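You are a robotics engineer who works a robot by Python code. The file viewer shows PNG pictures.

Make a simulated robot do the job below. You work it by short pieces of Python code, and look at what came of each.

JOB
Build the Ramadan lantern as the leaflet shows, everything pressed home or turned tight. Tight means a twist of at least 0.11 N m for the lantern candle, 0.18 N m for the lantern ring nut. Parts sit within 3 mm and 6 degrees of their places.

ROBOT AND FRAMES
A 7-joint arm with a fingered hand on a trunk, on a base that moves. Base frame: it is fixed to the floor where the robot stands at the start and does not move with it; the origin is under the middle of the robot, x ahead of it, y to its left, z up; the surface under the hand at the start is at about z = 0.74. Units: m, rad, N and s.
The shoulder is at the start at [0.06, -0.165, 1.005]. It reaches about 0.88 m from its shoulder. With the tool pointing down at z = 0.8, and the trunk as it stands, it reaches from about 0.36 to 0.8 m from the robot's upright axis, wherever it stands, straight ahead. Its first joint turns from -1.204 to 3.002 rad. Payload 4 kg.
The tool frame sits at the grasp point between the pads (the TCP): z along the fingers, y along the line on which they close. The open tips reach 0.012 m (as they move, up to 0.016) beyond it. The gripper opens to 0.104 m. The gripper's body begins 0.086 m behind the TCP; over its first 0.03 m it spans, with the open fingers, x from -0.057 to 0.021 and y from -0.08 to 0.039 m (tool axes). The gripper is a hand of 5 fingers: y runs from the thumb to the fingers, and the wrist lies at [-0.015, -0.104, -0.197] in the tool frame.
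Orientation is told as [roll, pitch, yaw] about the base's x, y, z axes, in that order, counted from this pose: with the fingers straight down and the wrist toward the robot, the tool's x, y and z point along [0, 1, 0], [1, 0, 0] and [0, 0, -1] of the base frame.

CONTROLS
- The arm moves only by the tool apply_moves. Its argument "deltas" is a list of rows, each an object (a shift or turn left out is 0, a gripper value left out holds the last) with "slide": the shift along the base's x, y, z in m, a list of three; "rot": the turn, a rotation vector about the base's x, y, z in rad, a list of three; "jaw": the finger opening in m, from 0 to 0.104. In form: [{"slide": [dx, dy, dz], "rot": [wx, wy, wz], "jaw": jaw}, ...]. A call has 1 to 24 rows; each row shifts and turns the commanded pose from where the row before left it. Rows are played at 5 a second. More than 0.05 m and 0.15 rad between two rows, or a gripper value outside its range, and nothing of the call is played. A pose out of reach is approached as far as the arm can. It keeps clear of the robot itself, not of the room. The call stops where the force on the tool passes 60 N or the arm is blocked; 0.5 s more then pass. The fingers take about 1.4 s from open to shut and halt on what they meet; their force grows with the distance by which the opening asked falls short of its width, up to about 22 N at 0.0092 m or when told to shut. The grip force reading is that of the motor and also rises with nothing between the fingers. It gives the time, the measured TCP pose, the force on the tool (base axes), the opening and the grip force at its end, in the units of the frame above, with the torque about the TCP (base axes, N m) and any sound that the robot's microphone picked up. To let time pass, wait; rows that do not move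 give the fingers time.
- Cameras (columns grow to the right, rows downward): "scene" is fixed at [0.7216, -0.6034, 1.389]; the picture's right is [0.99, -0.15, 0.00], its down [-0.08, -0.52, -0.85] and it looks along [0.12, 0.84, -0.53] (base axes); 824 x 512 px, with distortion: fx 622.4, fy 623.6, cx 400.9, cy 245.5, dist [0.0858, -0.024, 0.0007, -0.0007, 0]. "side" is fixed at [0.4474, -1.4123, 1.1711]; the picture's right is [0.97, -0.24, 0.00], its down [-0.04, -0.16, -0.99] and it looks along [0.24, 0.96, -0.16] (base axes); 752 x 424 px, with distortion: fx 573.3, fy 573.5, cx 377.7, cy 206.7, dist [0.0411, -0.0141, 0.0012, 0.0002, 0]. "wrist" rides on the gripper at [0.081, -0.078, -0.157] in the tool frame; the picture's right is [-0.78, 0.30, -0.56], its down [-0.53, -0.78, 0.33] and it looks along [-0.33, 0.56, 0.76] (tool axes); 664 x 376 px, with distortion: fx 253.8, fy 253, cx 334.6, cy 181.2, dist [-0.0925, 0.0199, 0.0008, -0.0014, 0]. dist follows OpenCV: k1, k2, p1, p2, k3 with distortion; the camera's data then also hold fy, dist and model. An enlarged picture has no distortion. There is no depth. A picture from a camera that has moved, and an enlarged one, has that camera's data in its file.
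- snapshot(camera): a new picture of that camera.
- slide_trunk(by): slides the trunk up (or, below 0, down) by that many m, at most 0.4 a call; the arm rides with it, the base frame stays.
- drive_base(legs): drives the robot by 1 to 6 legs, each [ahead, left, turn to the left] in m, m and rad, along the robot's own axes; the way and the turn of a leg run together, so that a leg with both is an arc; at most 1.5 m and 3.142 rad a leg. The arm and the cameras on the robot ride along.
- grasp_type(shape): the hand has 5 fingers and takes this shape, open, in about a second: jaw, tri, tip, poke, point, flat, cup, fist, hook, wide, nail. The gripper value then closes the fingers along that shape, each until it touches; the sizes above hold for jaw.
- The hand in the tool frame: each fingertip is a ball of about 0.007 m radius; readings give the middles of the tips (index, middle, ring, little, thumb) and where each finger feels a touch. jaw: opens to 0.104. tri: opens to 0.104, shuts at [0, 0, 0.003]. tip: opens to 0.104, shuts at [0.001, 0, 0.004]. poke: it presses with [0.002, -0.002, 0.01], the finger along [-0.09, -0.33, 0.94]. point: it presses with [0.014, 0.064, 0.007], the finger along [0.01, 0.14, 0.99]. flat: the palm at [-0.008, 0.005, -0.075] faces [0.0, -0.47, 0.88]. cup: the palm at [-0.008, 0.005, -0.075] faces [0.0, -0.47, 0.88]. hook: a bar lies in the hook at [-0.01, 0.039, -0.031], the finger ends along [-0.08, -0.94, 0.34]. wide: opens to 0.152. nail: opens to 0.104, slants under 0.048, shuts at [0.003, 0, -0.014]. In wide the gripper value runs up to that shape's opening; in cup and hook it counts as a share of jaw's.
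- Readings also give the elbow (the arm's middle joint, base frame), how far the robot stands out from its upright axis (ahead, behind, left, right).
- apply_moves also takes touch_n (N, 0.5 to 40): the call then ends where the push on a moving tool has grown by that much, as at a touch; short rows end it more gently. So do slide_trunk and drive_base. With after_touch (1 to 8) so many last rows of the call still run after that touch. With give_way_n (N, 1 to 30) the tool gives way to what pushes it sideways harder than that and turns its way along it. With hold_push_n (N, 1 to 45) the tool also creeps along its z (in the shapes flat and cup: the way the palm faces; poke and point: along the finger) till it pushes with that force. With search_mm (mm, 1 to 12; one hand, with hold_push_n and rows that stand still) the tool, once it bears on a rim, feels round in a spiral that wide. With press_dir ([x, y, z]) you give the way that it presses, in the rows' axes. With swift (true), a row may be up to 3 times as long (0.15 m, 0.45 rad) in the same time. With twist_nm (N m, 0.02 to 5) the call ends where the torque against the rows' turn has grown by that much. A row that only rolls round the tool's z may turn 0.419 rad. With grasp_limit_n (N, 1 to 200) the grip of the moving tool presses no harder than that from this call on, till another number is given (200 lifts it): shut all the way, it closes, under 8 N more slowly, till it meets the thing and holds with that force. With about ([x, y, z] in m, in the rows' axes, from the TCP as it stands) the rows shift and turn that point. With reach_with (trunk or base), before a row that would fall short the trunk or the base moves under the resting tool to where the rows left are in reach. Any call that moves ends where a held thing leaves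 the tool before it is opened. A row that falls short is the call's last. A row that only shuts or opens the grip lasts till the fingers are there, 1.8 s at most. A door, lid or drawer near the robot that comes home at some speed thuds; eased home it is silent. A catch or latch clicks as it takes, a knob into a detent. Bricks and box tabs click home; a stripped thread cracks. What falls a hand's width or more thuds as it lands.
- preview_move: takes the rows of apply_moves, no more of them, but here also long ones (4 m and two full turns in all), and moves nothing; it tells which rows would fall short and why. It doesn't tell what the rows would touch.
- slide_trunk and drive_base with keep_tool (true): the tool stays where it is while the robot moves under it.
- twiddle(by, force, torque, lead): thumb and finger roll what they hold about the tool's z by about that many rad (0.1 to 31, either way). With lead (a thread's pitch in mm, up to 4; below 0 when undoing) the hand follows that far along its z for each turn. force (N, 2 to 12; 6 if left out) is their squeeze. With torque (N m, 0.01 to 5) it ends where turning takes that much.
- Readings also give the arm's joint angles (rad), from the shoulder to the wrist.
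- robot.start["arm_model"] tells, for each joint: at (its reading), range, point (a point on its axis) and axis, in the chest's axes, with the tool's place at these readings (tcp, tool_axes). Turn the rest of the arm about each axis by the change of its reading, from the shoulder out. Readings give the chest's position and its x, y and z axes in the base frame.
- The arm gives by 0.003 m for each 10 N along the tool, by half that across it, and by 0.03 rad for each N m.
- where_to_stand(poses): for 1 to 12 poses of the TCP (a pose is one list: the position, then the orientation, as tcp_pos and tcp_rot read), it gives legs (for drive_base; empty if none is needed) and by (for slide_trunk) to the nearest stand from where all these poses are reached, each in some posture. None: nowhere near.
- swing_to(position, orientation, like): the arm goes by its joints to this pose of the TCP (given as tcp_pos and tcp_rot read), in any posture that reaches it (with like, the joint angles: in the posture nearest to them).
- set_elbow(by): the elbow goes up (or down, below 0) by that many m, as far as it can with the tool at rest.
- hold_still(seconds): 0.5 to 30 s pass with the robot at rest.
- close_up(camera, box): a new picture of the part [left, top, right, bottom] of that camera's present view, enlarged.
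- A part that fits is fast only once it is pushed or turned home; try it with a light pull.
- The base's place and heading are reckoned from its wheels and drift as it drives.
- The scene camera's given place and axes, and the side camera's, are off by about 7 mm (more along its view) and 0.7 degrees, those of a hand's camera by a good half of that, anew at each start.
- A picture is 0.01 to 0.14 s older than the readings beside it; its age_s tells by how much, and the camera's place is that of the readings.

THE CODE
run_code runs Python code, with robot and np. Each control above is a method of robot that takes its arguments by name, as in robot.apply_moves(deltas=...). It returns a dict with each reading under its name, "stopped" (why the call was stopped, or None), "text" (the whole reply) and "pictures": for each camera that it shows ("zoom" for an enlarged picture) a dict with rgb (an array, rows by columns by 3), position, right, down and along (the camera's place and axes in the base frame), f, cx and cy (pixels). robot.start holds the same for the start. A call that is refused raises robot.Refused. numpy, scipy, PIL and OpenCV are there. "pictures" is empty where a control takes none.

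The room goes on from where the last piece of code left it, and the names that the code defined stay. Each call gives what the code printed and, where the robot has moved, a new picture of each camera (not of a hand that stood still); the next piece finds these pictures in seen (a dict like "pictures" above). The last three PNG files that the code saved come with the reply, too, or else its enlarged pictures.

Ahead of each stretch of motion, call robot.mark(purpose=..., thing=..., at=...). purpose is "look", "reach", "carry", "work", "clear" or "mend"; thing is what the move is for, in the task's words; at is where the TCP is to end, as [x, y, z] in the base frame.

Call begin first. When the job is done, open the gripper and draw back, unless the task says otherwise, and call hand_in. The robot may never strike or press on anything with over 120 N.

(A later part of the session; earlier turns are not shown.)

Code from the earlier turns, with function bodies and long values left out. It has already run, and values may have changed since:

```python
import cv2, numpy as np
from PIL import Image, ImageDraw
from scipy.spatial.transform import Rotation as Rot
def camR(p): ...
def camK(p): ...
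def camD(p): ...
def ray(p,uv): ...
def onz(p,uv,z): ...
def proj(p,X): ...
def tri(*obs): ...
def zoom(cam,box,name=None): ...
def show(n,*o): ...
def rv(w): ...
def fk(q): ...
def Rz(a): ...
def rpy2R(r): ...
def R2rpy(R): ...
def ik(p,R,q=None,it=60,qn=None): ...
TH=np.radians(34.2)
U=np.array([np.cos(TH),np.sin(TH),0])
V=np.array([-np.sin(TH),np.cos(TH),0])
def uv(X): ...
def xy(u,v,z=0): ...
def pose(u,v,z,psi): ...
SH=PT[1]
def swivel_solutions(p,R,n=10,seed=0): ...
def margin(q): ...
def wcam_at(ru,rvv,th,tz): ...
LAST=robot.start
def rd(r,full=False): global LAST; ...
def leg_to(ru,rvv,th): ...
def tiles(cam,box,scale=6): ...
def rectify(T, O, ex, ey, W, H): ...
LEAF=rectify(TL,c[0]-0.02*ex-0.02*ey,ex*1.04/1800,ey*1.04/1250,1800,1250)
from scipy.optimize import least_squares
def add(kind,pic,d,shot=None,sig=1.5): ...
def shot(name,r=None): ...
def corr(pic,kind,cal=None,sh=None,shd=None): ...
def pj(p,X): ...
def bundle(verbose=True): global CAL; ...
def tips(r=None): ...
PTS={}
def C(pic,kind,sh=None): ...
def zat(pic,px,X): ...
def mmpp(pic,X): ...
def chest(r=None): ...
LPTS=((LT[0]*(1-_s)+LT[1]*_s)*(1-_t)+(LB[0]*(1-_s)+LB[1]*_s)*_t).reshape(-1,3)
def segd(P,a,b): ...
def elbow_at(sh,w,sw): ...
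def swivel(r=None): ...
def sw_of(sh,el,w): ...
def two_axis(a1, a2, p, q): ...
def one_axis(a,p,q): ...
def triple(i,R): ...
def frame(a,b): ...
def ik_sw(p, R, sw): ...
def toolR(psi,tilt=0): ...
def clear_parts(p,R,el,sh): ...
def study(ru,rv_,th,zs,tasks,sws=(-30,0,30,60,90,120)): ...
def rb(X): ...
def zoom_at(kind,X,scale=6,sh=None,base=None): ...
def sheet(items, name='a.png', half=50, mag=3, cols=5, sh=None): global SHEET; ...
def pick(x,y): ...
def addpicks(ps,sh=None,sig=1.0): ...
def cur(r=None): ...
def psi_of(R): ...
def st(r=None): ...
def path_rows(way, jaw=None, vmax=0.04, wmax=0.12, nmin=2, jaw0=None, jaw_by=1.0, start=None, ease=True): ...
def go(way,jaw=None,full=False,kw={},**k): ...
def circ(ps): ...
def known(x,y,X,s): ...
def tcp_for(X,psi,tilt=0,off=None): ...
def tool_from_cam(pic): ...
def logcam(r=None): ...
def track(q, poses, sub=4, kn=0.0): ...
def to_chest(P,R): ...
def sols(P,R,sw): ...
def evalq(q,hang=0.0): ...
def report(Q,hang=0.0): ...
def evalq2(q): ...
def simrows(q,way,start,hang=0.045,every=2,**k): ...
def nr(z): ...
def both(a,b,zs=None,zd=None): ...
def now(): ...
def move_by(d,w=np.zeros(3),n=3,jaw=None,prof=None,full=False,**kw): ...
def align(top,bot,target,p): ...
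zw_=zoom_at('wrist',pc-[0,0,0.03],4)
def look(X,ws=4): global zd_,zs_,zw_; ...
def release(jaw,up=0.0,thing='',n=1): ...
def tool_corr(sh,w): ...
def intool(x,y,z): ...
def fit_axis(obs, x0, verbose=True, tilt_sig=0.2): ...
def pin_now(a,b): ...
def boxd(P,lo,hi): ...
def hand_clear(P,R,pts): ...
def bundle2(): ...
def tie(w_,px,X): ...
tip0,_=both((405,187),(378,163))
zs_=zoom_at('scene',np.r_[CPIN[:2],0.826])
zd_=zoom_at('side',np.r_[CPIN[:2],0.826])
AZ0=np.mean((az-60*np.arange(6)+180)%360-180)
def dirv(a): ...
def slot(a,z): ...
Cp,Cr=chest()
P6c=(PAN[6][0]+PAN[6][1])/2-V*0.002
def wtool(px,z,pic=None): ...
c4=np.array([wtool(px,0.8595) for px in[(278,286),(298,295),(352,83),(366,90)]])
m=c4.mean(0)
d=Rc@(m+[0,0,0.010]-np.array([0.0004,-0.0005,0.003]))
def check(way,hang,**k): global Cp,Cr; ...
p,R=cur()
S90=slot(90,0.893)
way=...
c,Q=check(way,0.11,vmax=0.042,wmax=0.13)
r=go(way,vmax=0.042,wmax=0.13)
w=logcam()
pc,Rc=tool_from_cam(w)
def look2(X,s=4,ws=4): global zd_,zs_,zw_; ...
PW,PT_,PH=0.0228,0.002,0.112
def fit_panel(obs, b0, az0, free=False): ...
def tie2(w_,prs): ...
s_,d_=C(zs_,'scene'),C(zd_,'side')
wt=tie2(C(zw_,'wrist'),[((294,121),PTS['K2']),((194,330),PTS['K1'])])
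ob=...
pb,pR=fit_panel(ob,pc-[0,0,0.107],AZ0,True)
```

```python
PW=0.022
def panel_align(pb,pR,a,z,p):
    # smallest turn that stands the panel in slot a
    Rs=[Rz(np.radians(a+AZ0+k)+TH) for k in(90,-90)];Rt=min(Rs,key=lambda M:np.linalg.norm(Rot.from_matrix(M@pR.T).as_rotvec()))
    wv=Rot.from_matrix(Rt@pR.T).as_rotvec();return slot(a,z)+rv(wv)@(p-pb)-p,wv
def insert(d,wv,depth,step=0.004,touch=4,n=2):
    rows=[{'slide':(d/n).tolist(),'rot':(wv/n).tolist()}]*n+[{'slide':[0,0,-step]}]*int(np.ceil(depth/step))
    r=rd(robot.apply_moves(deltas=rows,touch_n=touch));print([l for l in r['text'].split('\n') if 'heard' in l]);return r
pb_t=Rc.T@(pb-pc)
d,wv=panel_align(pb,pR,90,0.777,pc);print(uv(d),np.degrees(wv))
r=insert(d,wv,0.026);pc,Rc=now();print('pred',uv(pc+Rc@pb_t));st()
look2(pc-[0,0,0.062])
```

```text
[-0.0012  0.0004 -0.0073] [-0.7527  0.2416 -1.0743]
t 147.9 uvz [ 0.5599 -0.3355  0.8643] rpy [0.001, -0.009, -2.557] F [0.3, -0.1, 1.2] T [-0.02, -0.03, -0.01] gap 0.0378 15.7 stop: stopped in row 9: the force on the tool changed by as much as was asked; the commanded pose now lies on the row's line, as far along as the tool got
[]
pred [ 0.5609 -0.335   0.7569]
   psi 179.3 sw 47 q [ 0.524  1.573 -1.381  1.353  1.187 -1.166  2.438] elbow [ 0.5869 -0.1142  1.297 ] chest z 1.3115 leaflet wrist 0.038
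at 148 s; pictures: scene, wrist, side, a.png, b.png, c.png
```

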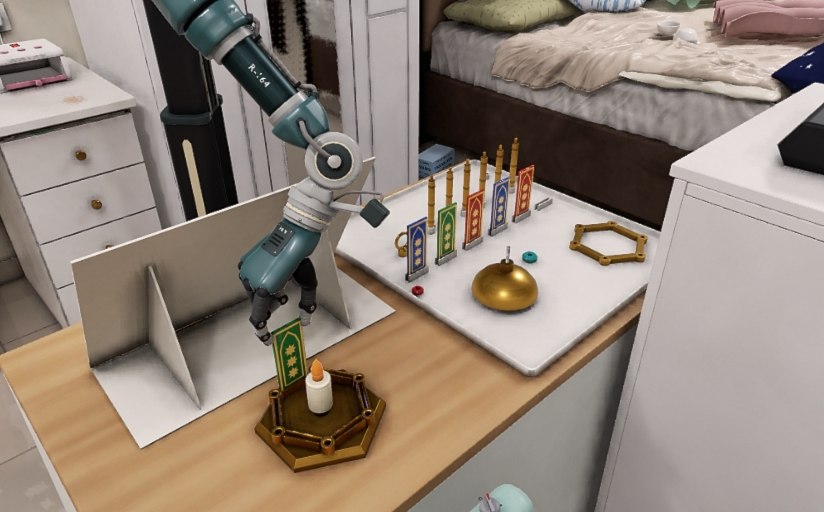

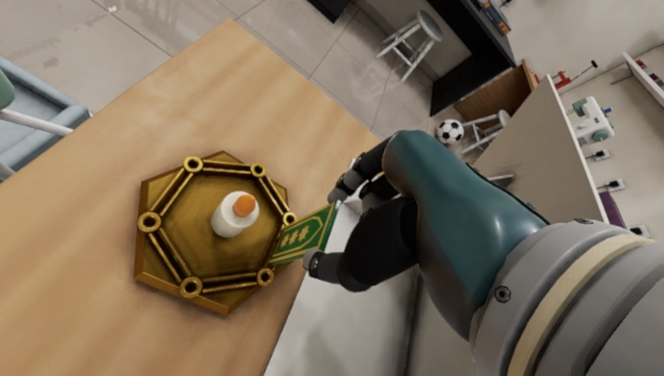

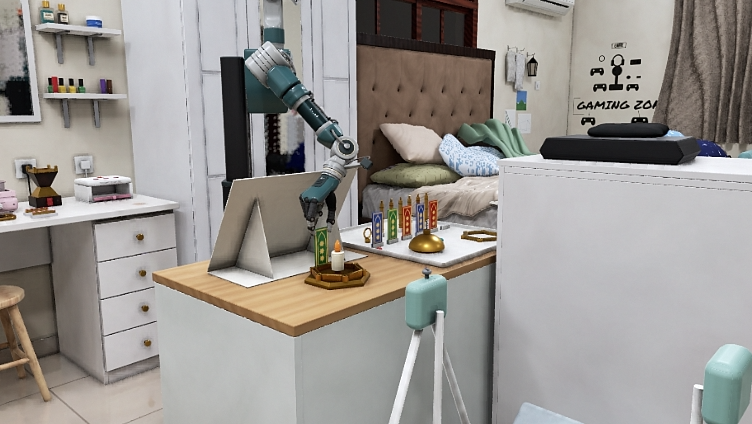

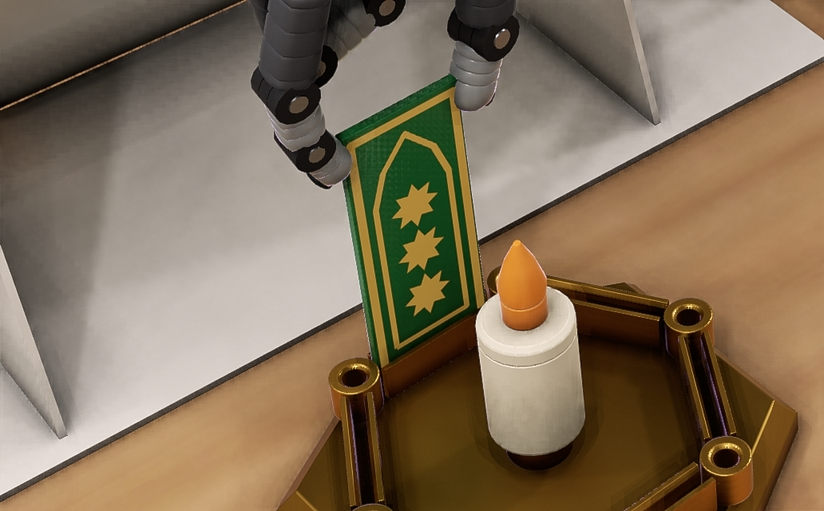

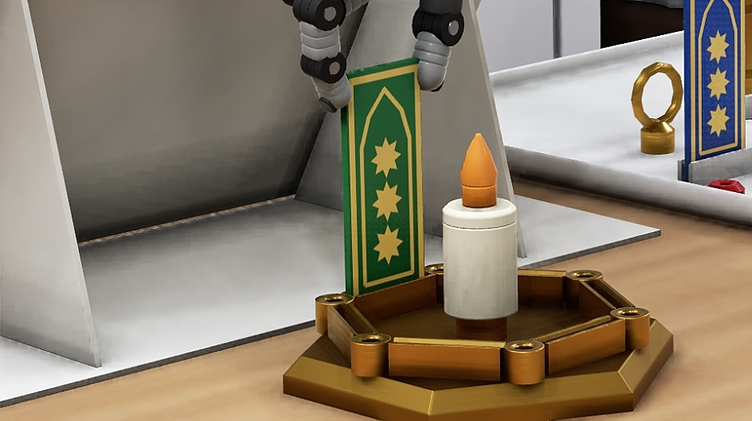

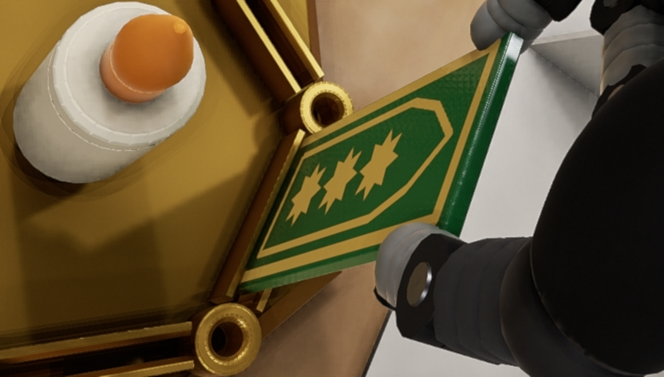

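```python
s_,d_=C(zs_,'scene'),C(zd_,'side')
a=both((344,143),(351,74));b=both((454,83),(418,60));print(uv(a[0]),uv(b[0]),a[1],b[1])
robot.mark(purpose='work',thing='green panel',at=slot(90,0.862).tolist())
r=rd(robot.apply_moves(deltas=[{'slide':(slot(90,0)-np.r_[(pc+Rc@pb_t)[:2],0]+[0,0,-0.001]).tolist()}]+[{'slide':[0,0,-0.002]}]*4,touch_n=10),True)
z1=zs_;look2(pc-[0,0,0.062])
```

```text
[ 0.5367 -0.342   0.8704] [ 0.5798 -0.34    0.8694] [0.0005, 0.0005] [0.0001, 0.0001]
time: 149.3
tcp_pos: [0.655, 0.0358, 0.8562]
tcp_rot: [0.003, -0.011, -2.557]
contact_force: [0.0, -0.3, 1.9]
torque: [0.01, 0.05, -0.02]
finger_gap: 0.0348
finger_force: 16.0
shape: tip
fingertips: [[0.0011, 0.0238, 0.004], [-0.0094, -0.0029, -0.0592], [-0.0245, -0.0038, -0.0662], [-0.0367, -0.006, -0.0695], [0.0017, -0.0236, 0.0036]]
touch: [[-0.0001, 0.0232, 0.0036], -, -, -, [0.0024, -0.0222, 0.0024]]
joint angles: [0.522, 1.545, -1.379, 1.323, 1.182, -1.164, 2.438]
elbow: [0.5534, 0.2324, 1.289]
joints allow a turn about the tool's z of: [1.222, -1.396]
trunk travel left (down, up): [-0.806, 0.104]
robot x, y, heading: [0.5623, 0.7448, -0.174]
stands out: [0.334, 0.24, 0.24, 0.725]
chest position: [0.5639, 0.7402, 1.3115]
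chest axes: [[0.9851, -0.1721, -0.0006], [0.1721, 0.9851, 0.0044], [-0.0002, -0.0044, 1.0]]
at 149 s; pictures: scene, wrist, side, a.png, b.png, c.png
```

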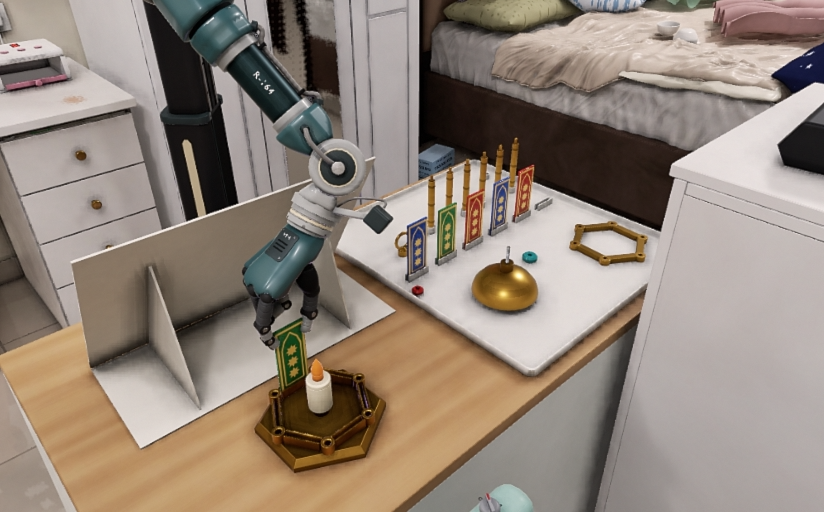

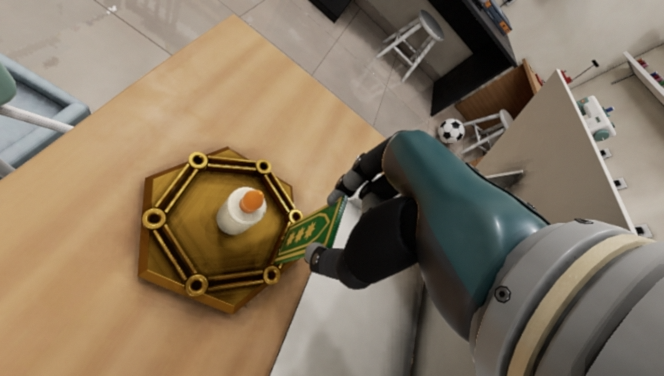

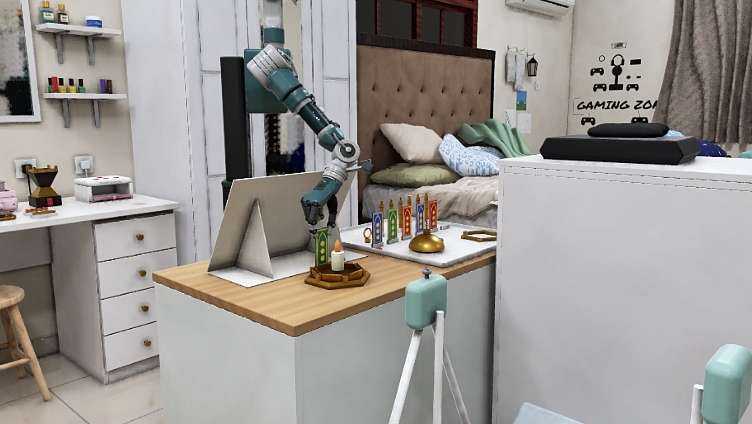

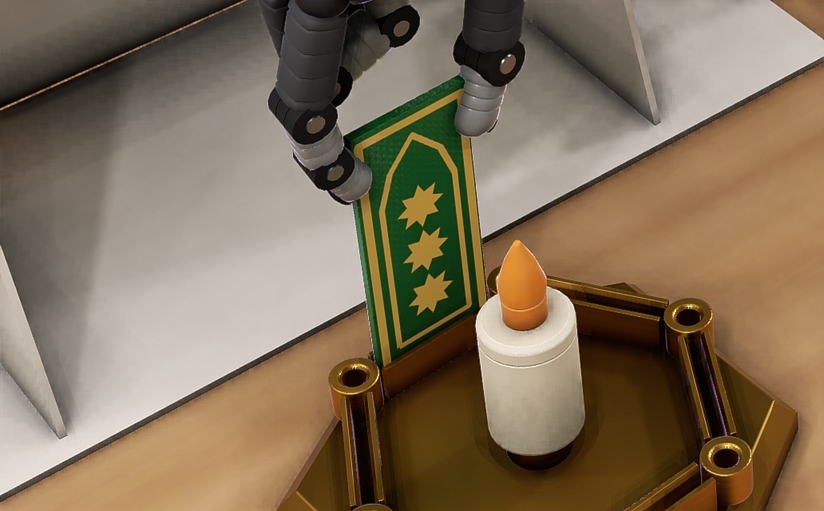

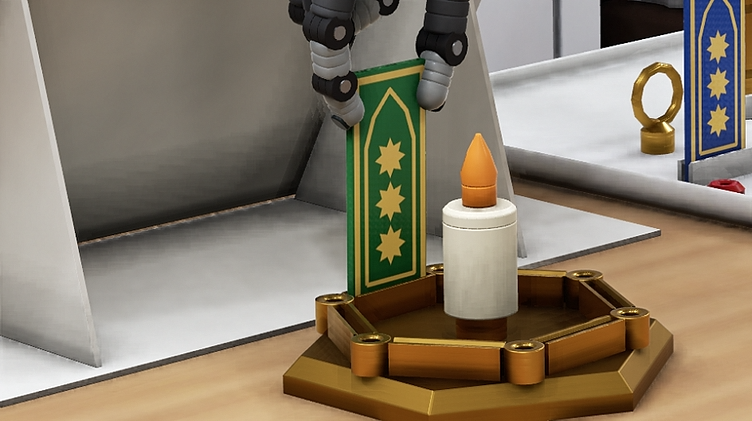

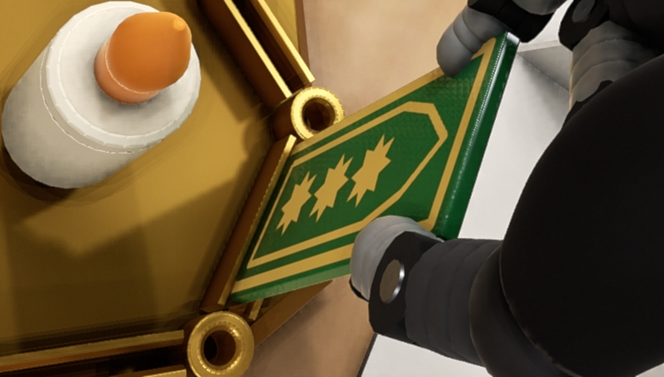

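```python
robot.mark(purpose='clear',thing='green panel',at=(cur()[0]+[0,0,0.06]).tolist())
r=rd(robot.apply_moves(deltas=[{'jaw':0.064},{'slide':[0,0,0.02]},{'slide':(xy(0.004,-0.004,0.03)).tolist()},{'slide':(xy(0.012,-0.012,0.02)).tolist()}]));st()
look(slot(90,0.845),4)
```

```text
t 151.4 uvz [ 0.5763 -0.3557  0.9269] rpy [0.001, -0.011, -2.557] F [0.4, 0.8, 0.4] T [-0.05, -0.01, 0.0] gap 0.0643 0.0 stop: None
   psi 179.3 sw 56 q [ 0.59   1.642 -1.276  1.417  1.192 -1.325  2.367] elbow [ 0.5777 -0.1053  1.3186] chest z 1.3115 leaflet hand 0.068
at 151 s; pictures: scene, wrist, side, a.png, b.png, c.png
```

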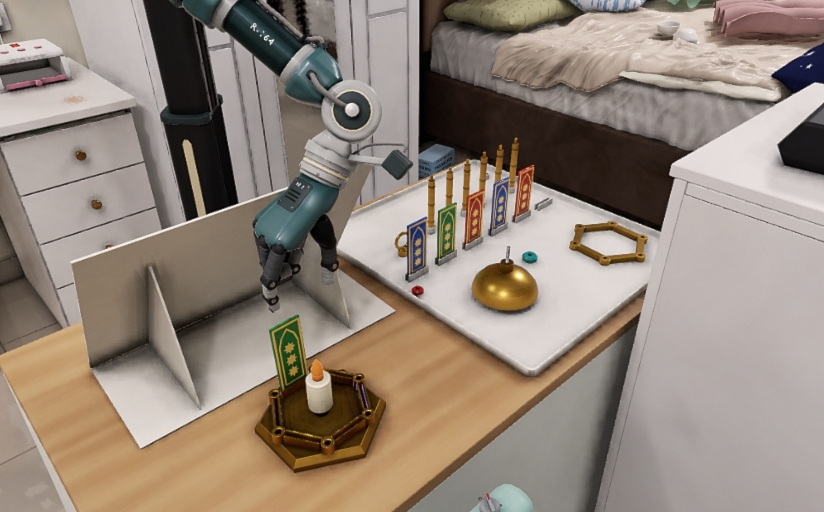

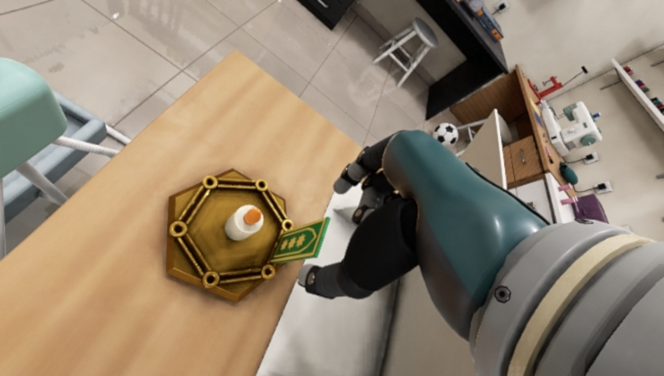

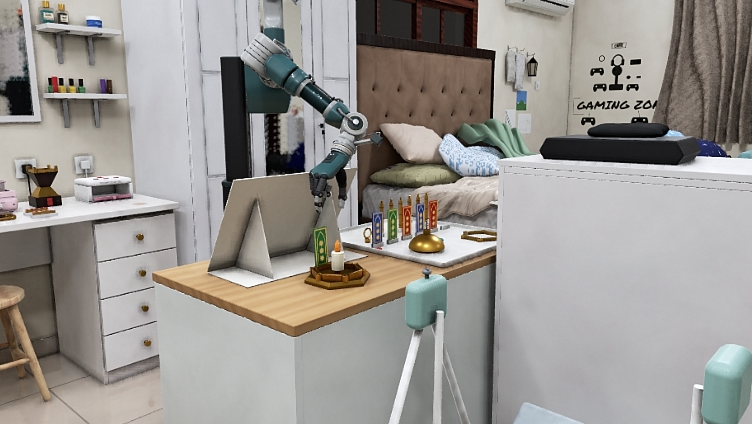

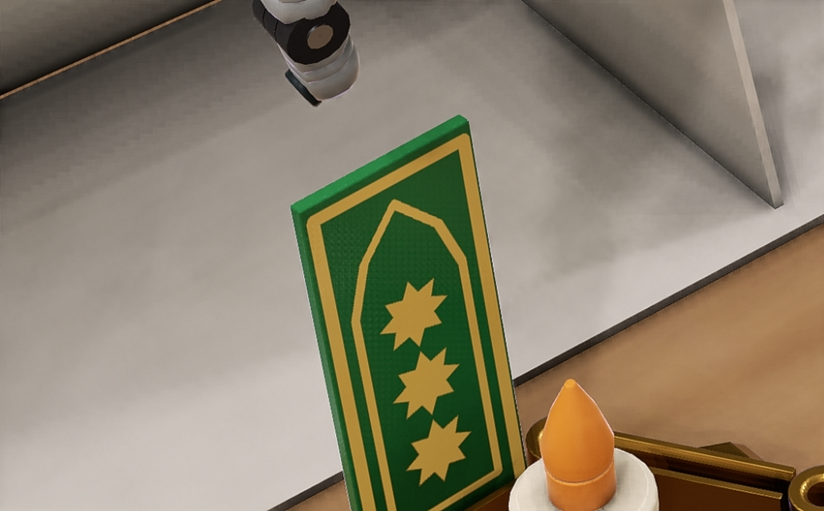

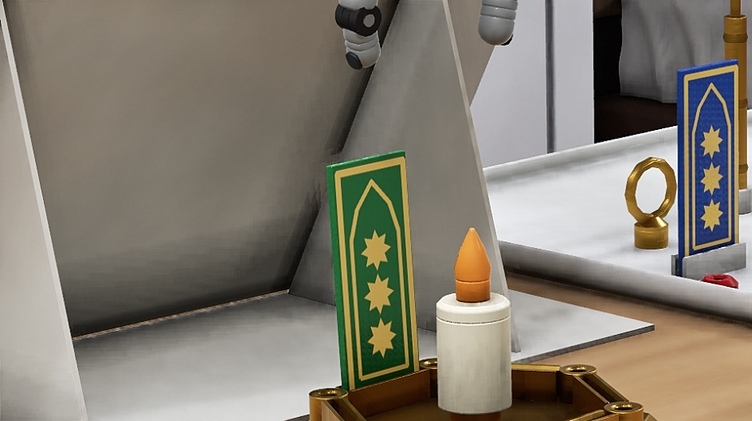

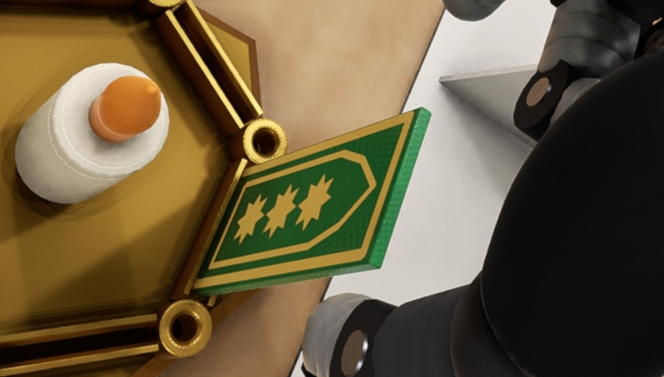

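```python
s_,d_=C(zs_,'scene'),C(zd_,'side');wt=tie2(C(zw_,'wrist'),[((264,141),PTS['K2']),((185,328),PTS['K1']),((151,89),tip0)])
a=tri((s_,(299,214)),(d_,(334,165.5)),(wt,(418,107)));b=tri((s_,(467,122)),(d_,(405,152)),(wt,(366,264)));print(uv(a[0]),a[1],uv(b[0]),b[1],'mid',uv((a[0]+b[0])/2)+[0,0.002,0],'slot',uv(slot(90,0.868)))
zz=zoom_at('wrist',slot(90,0.77)+U*0.02,6);Image.fromarray(zz['rgb']).resize((1328,754),Image.LANCZOS).save('a.png')
zz=zoom_at('wrist',slot(330,0.77),6);Image.fromarray(zz['rgb']).resize((1328,754),Image.LANCZOS).save('b.png')
Image.fromarray(LEAF[500:1220,880:1760]).resize((1760,1440),Image.LANCZOS).save('c.png')
```

```text
tie mm [-1.5  0.7  1. ]
[ 0.5393 -0.3323  0.8697] [0.0007, 0.0005, 0.0003] [ 0.584  -0.3311  0.8688] [0.0003, 0.0002, 0.0001] mid [ 0.5616 -0.3297  0.8693] slot [ 0.5623 -0.3366  0.868 ]
at 151 s; pictures: a.png, b.png, c.png
```

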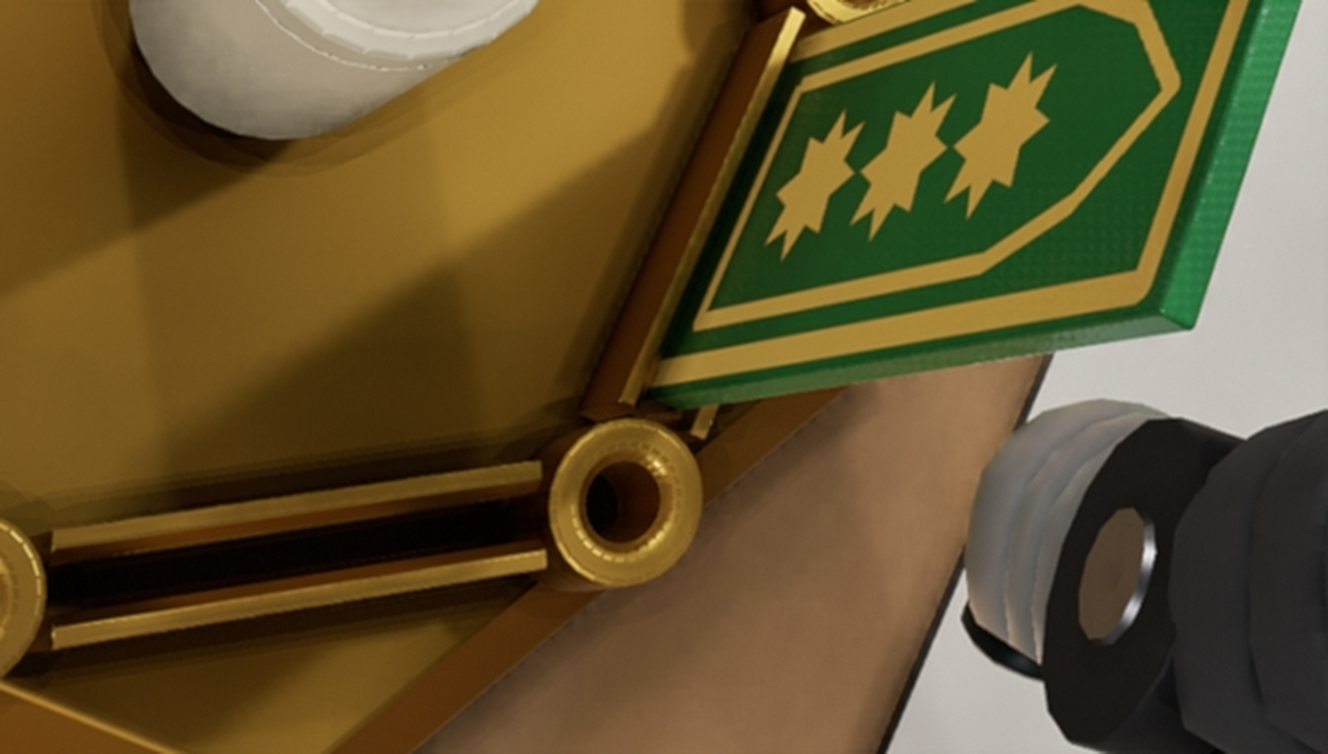

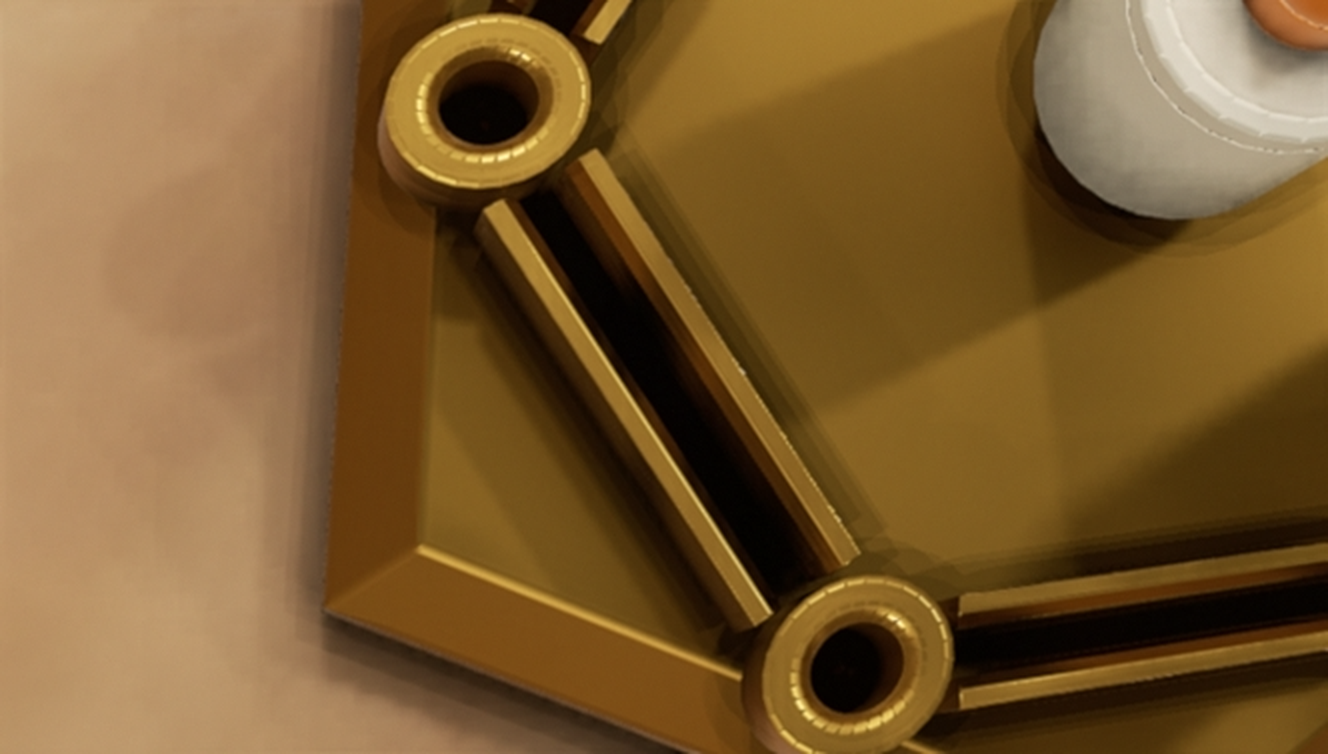

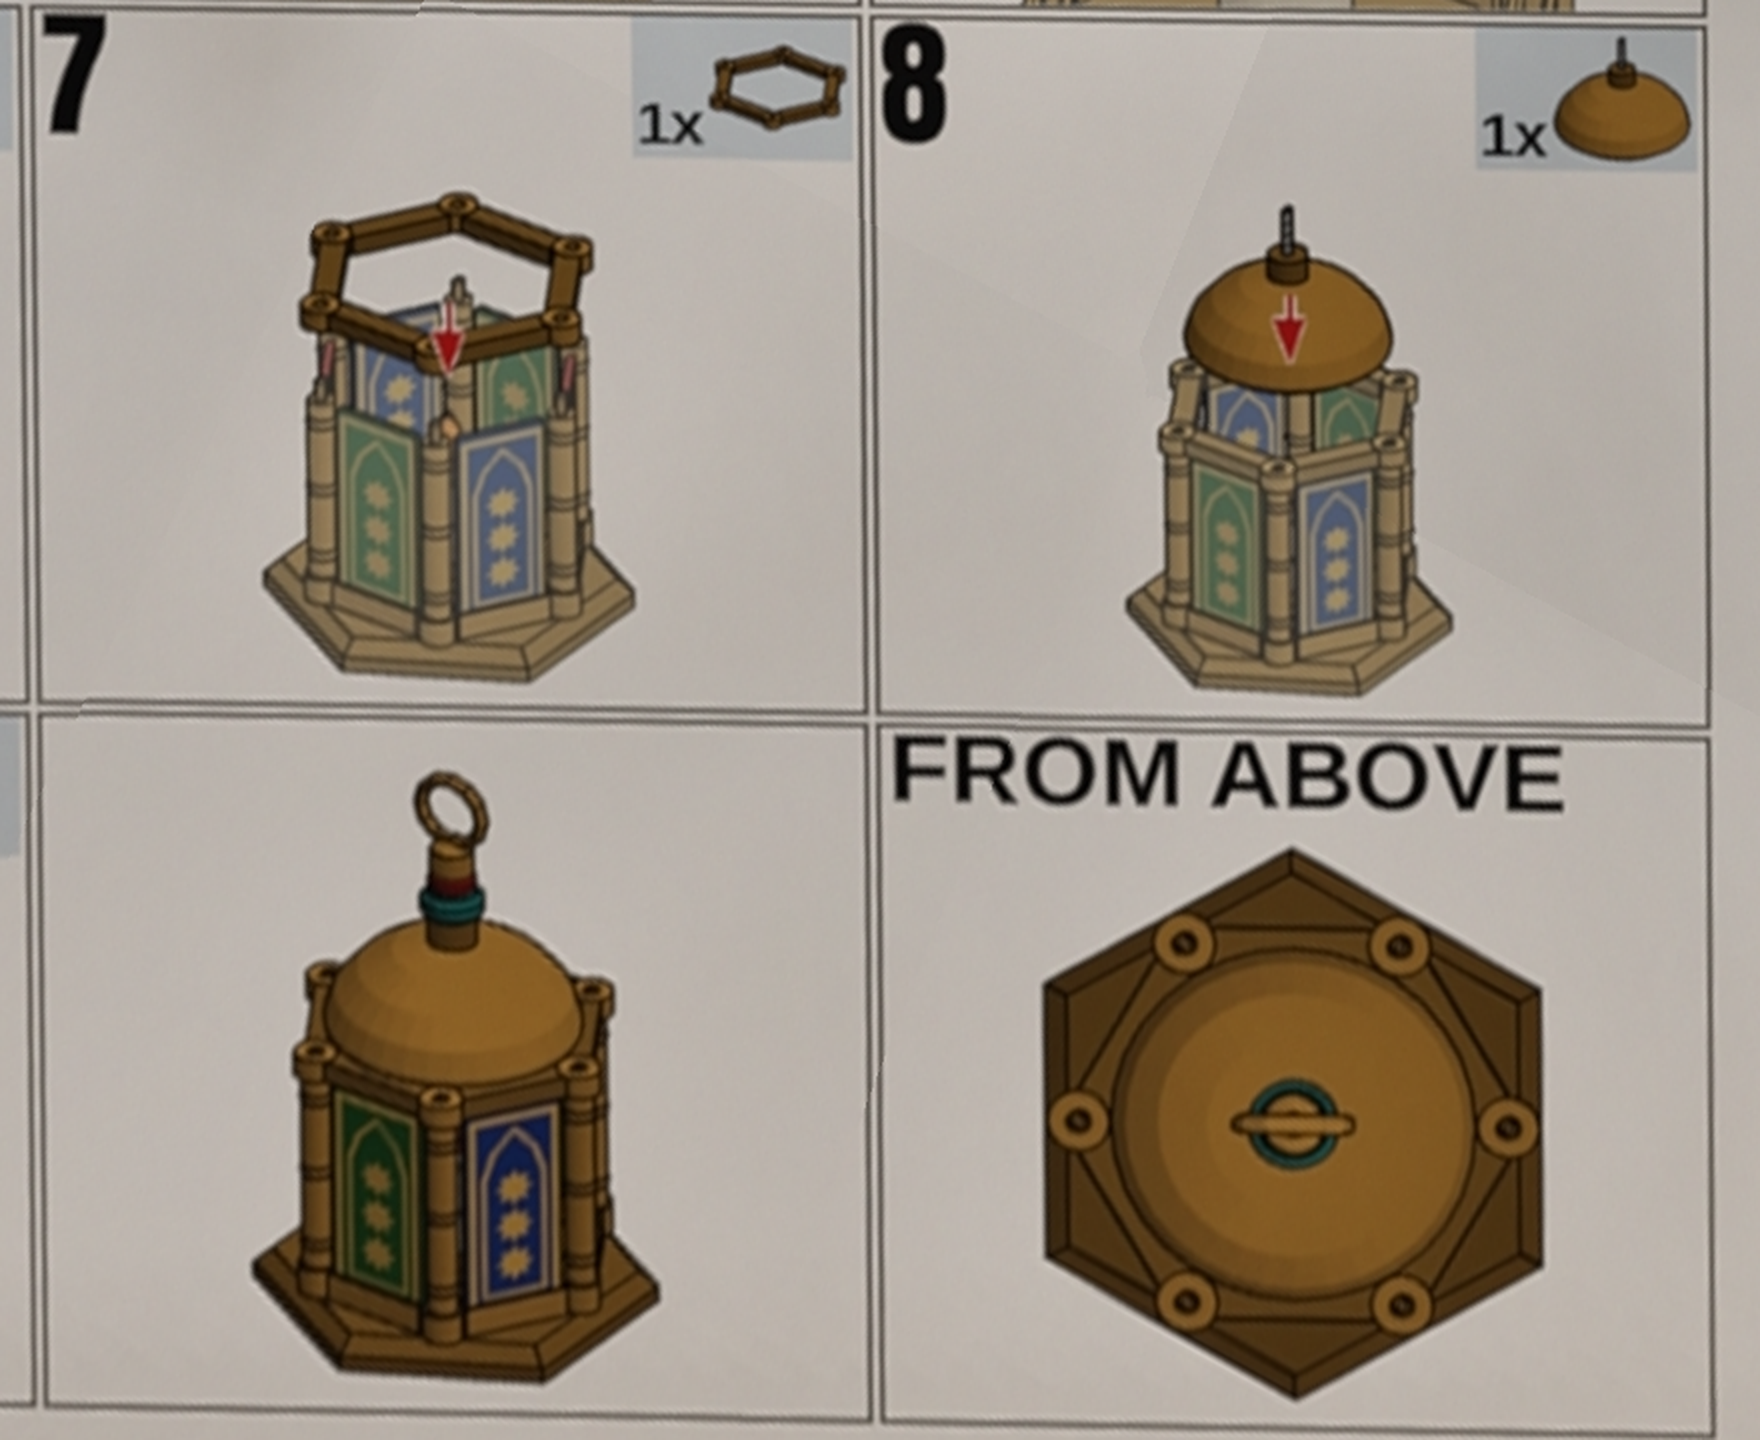

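```python
top=(a[0]+b[0])/2+V*0.002
robot.mark(purpose='mend',thing='green panel',at=(top+[0,0,0.01]).tolist())
pc,Rc=now();tgt=tcp_for(top+[0,0,0.016],-180+AZ0)
r=go([(tgt+xy(0.002,-0.002,0.015),-180+AZ0),(tgt,-180+AZ0)],jaw=0.014,jaw_by=0.5,vmax=0.02);pc,Rc=now()
print(r['fingertips'][0],r['fingertips'][4],uv(pc))
look(top,6)
```

```text
t 152.7 uvz [ 0.563  -0.3282  0.8883] rpy [0.008, -0.002, -2.54] F [-0.1, -0.1, 0.8] T [0.0, 0.03, -0.04] gap 0.0178 9.0 stop: None
   psi -179.7 sw 47 q [ 0.517  1.646 -1.36   1.454  1.182 -1.178  2.456] elbow [ 0.5806 -0.1038  1.3192] chest z 1.3115 leaflet hand 0.031
   miss mm [1.6 1.  0. ]
[0.0008, 0.0132, 0.0035] [0.0002, -0.0181, 0.0033] [ 0.5615 -0.3288  0.8879]
at 153 s; pictures: scene, wrist, side, a.png, b.png, c.png
```

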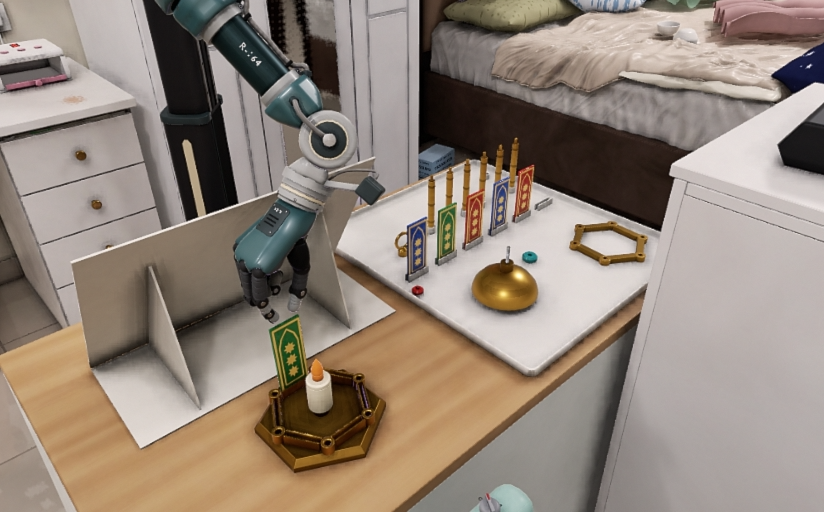

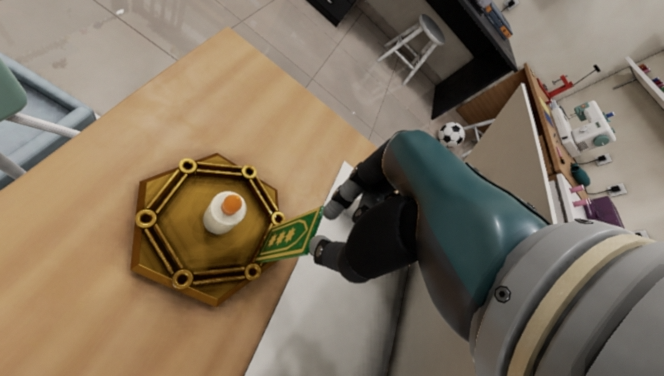

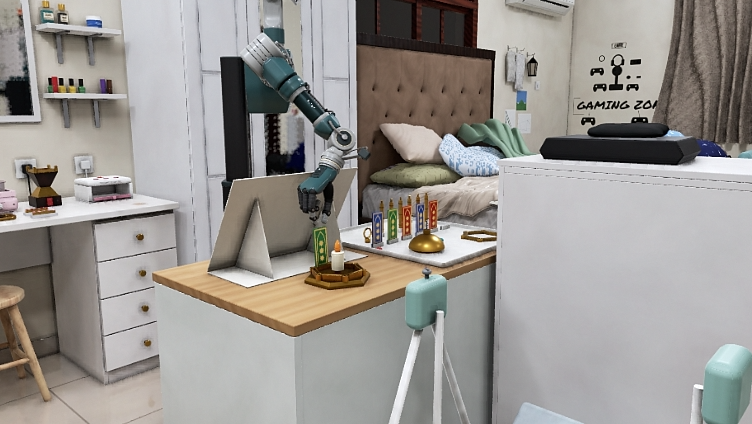

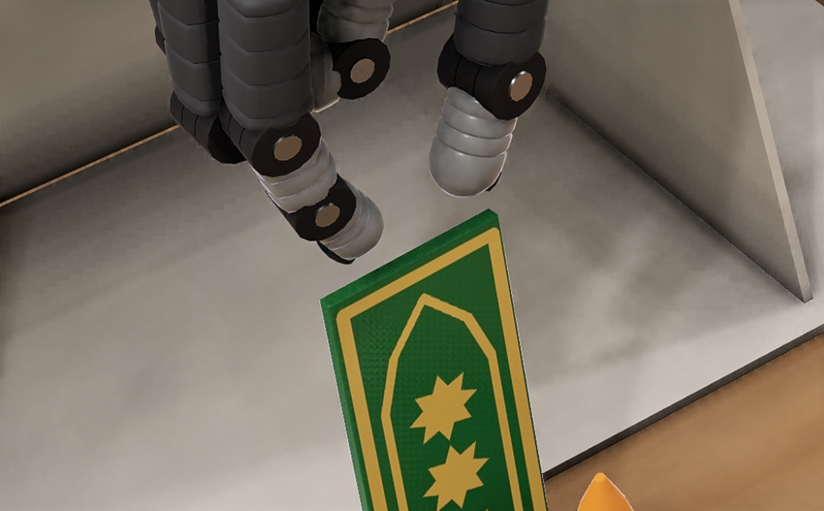

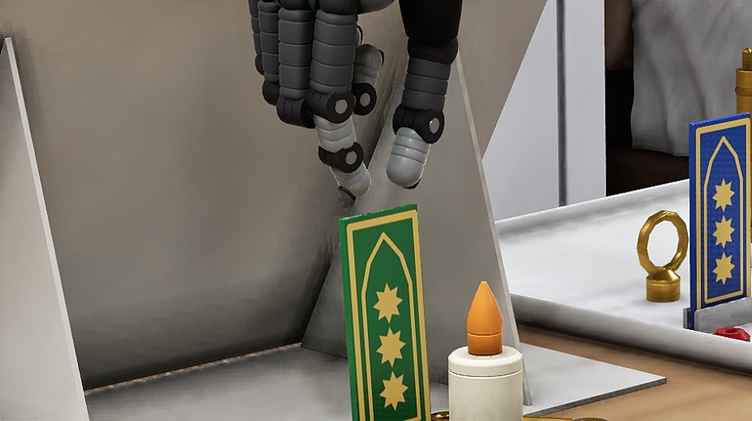

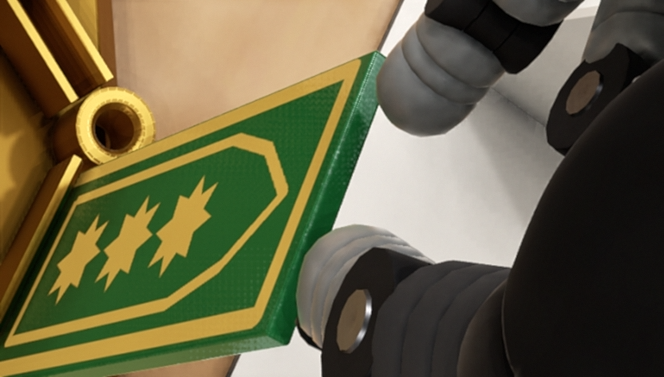

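```python
c4=np.array([wtool(px,0.8693) for px in[(266,335),(288,344),(373,51),(387,58)]]);m=c4.mean(0);print(m)
d=Rc@np.r_[m[0]-0.0005,m[1]+0.002,0]
r=rd(robot.apply_moves(deltas=[{'slide':(d+[0,0,-0.003]).tolist()}]+[{'slide':[0,0,-0.003]}]*4,touch_n=2));print(r.get('touch'))
r=rd(robot.apply_moves(deltas=[{'slide':(-V*0.0023).tolist()}]*3+[{}],hold_push_n=3));print(r.get('touch'))
look(top,6)
```

```text
[ 0.0013 -0.0004  0.0186]
t 154.0 uvz [ 0.5607 -0.3282  0.8817] rpy [0.005, -0.004, -2.539] F [-0.2, 0.4, 0.4] T [0.0, -0.01, -0.01] gap 0.0146 0.0 stop: stopped in row 4: the force on the tool changed by as much as was asked; the commanded pose now lies on the row's line, as far along as the tool got
None
t 155.0 uvz [ 0.5614 -0.3355  0.8806] rpy [0.005, -0.004, -2.539] F [0.3, -0.5, 2.6] T [0.01, 0.0, 0.0] gap 0.0145 0.0 stop: None
[[0.003, 0.0161, 0.0119], None, None, None, [0.0031, -0.0177, 0.0122]]
at 155 s; pictures: scene, wrist, side, a.png, b.png, c.png
```

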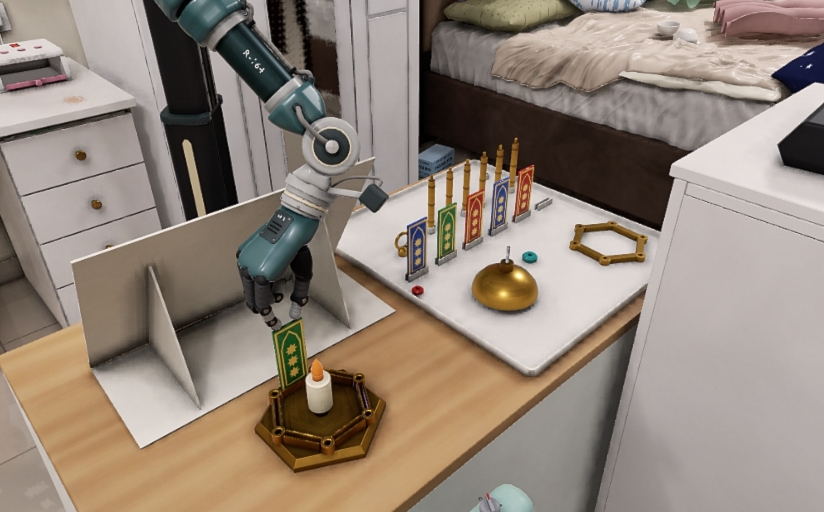

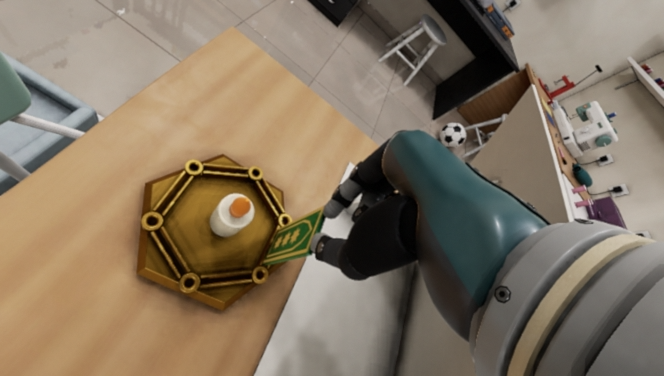

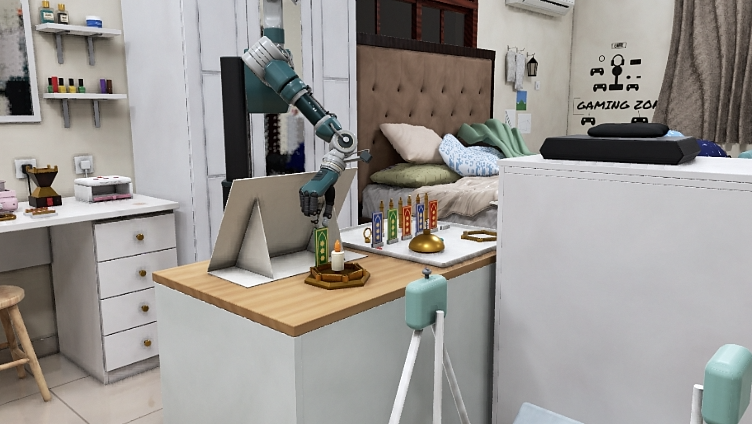

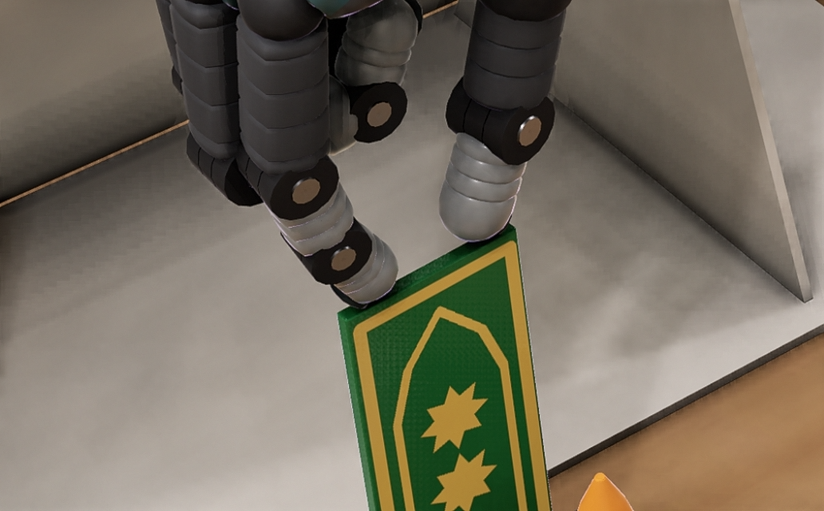

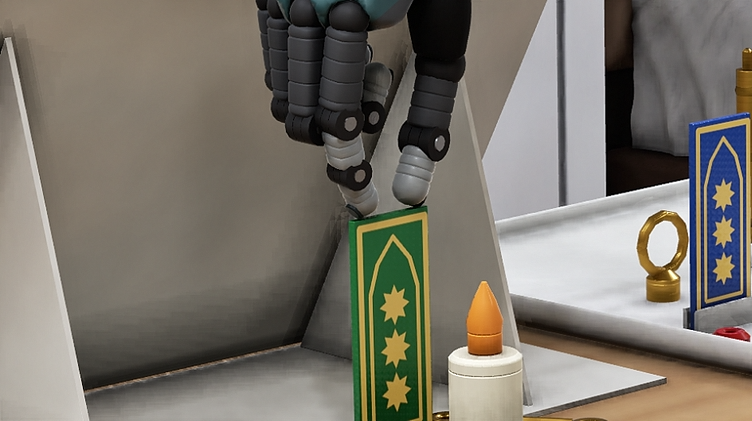

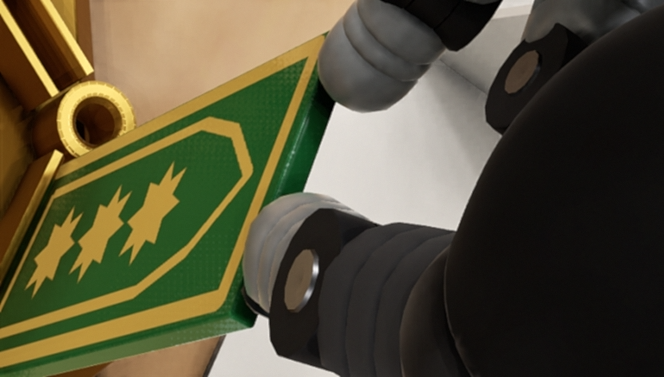

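```python
a=both((347,322),(356,222));b=both((515,230),(427,206));t1=(a[0]+b[0])/2+V*0.002;print(uv(a[0]),uv(b[0]),uv(t1))
robot.mark(purpose='work',thing='green panel',at=(slot(90,0.879)).tolist())
r=rd(robot.apply_moves(deltas=[{}]*6,hold_push_n=16),True)
look(top,6)
```

```text
[ 0.5389 -0.3394  0.8696] [ 0.5831 -0.3387  0.8696] [ 0.561  -0.3371  0.8696]
time: 156.7
tcp_pos: [0.6522, 0.0359, 0.8818]
tcp_rot: [0.014, 0.0, -2.541]
contact_force: [0.2, 0.6, 16.3]
mean force: [1.04, 0.47, 14.19]
torque: [-0.06, 0.01, -0.01]
finger_gap: 0.0132
finger_force: 0.0
shape: tip
fingertips: [[0.0011, 0.0128, 0.0043], [-0.0095, -0.0045, -0.0464], [-0.0248, -0.0069, -0.055], [-0.0358, -0.008, -0.0621], [-0.0005, -0.0157, 0.003]]
touch: [[0.0028, 0.0152, 0.0122], -, -, -, [0.0033, -0.0185, 0.0118]]
joint angles: [0.513, 1.611, -1.354, 1.386, 1.189, -1.161, 2.424]
elbow: [0.5412, 0.2368, 1.3092]
joints allow a turn about the tool's z of: [1.396, -1.396]
trunk travel left (down, up): [-0.806, 0.104]
robot x, y, heading: [0.5623, 0.7448, -0.174]
stands out: [0.326, 0.24, 0.24, 0.725]
chest position: [0.5633, 0.7423, 1.3111]
chest axes: [[0.9851, -0.1722, -0.0001], [0.1722, 0.9851, 0.0021], [-0.0003, -0.0021, 1.0]]
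at 157 s; pictures: scene, wrist, side, a.png, b.png, c.png
```

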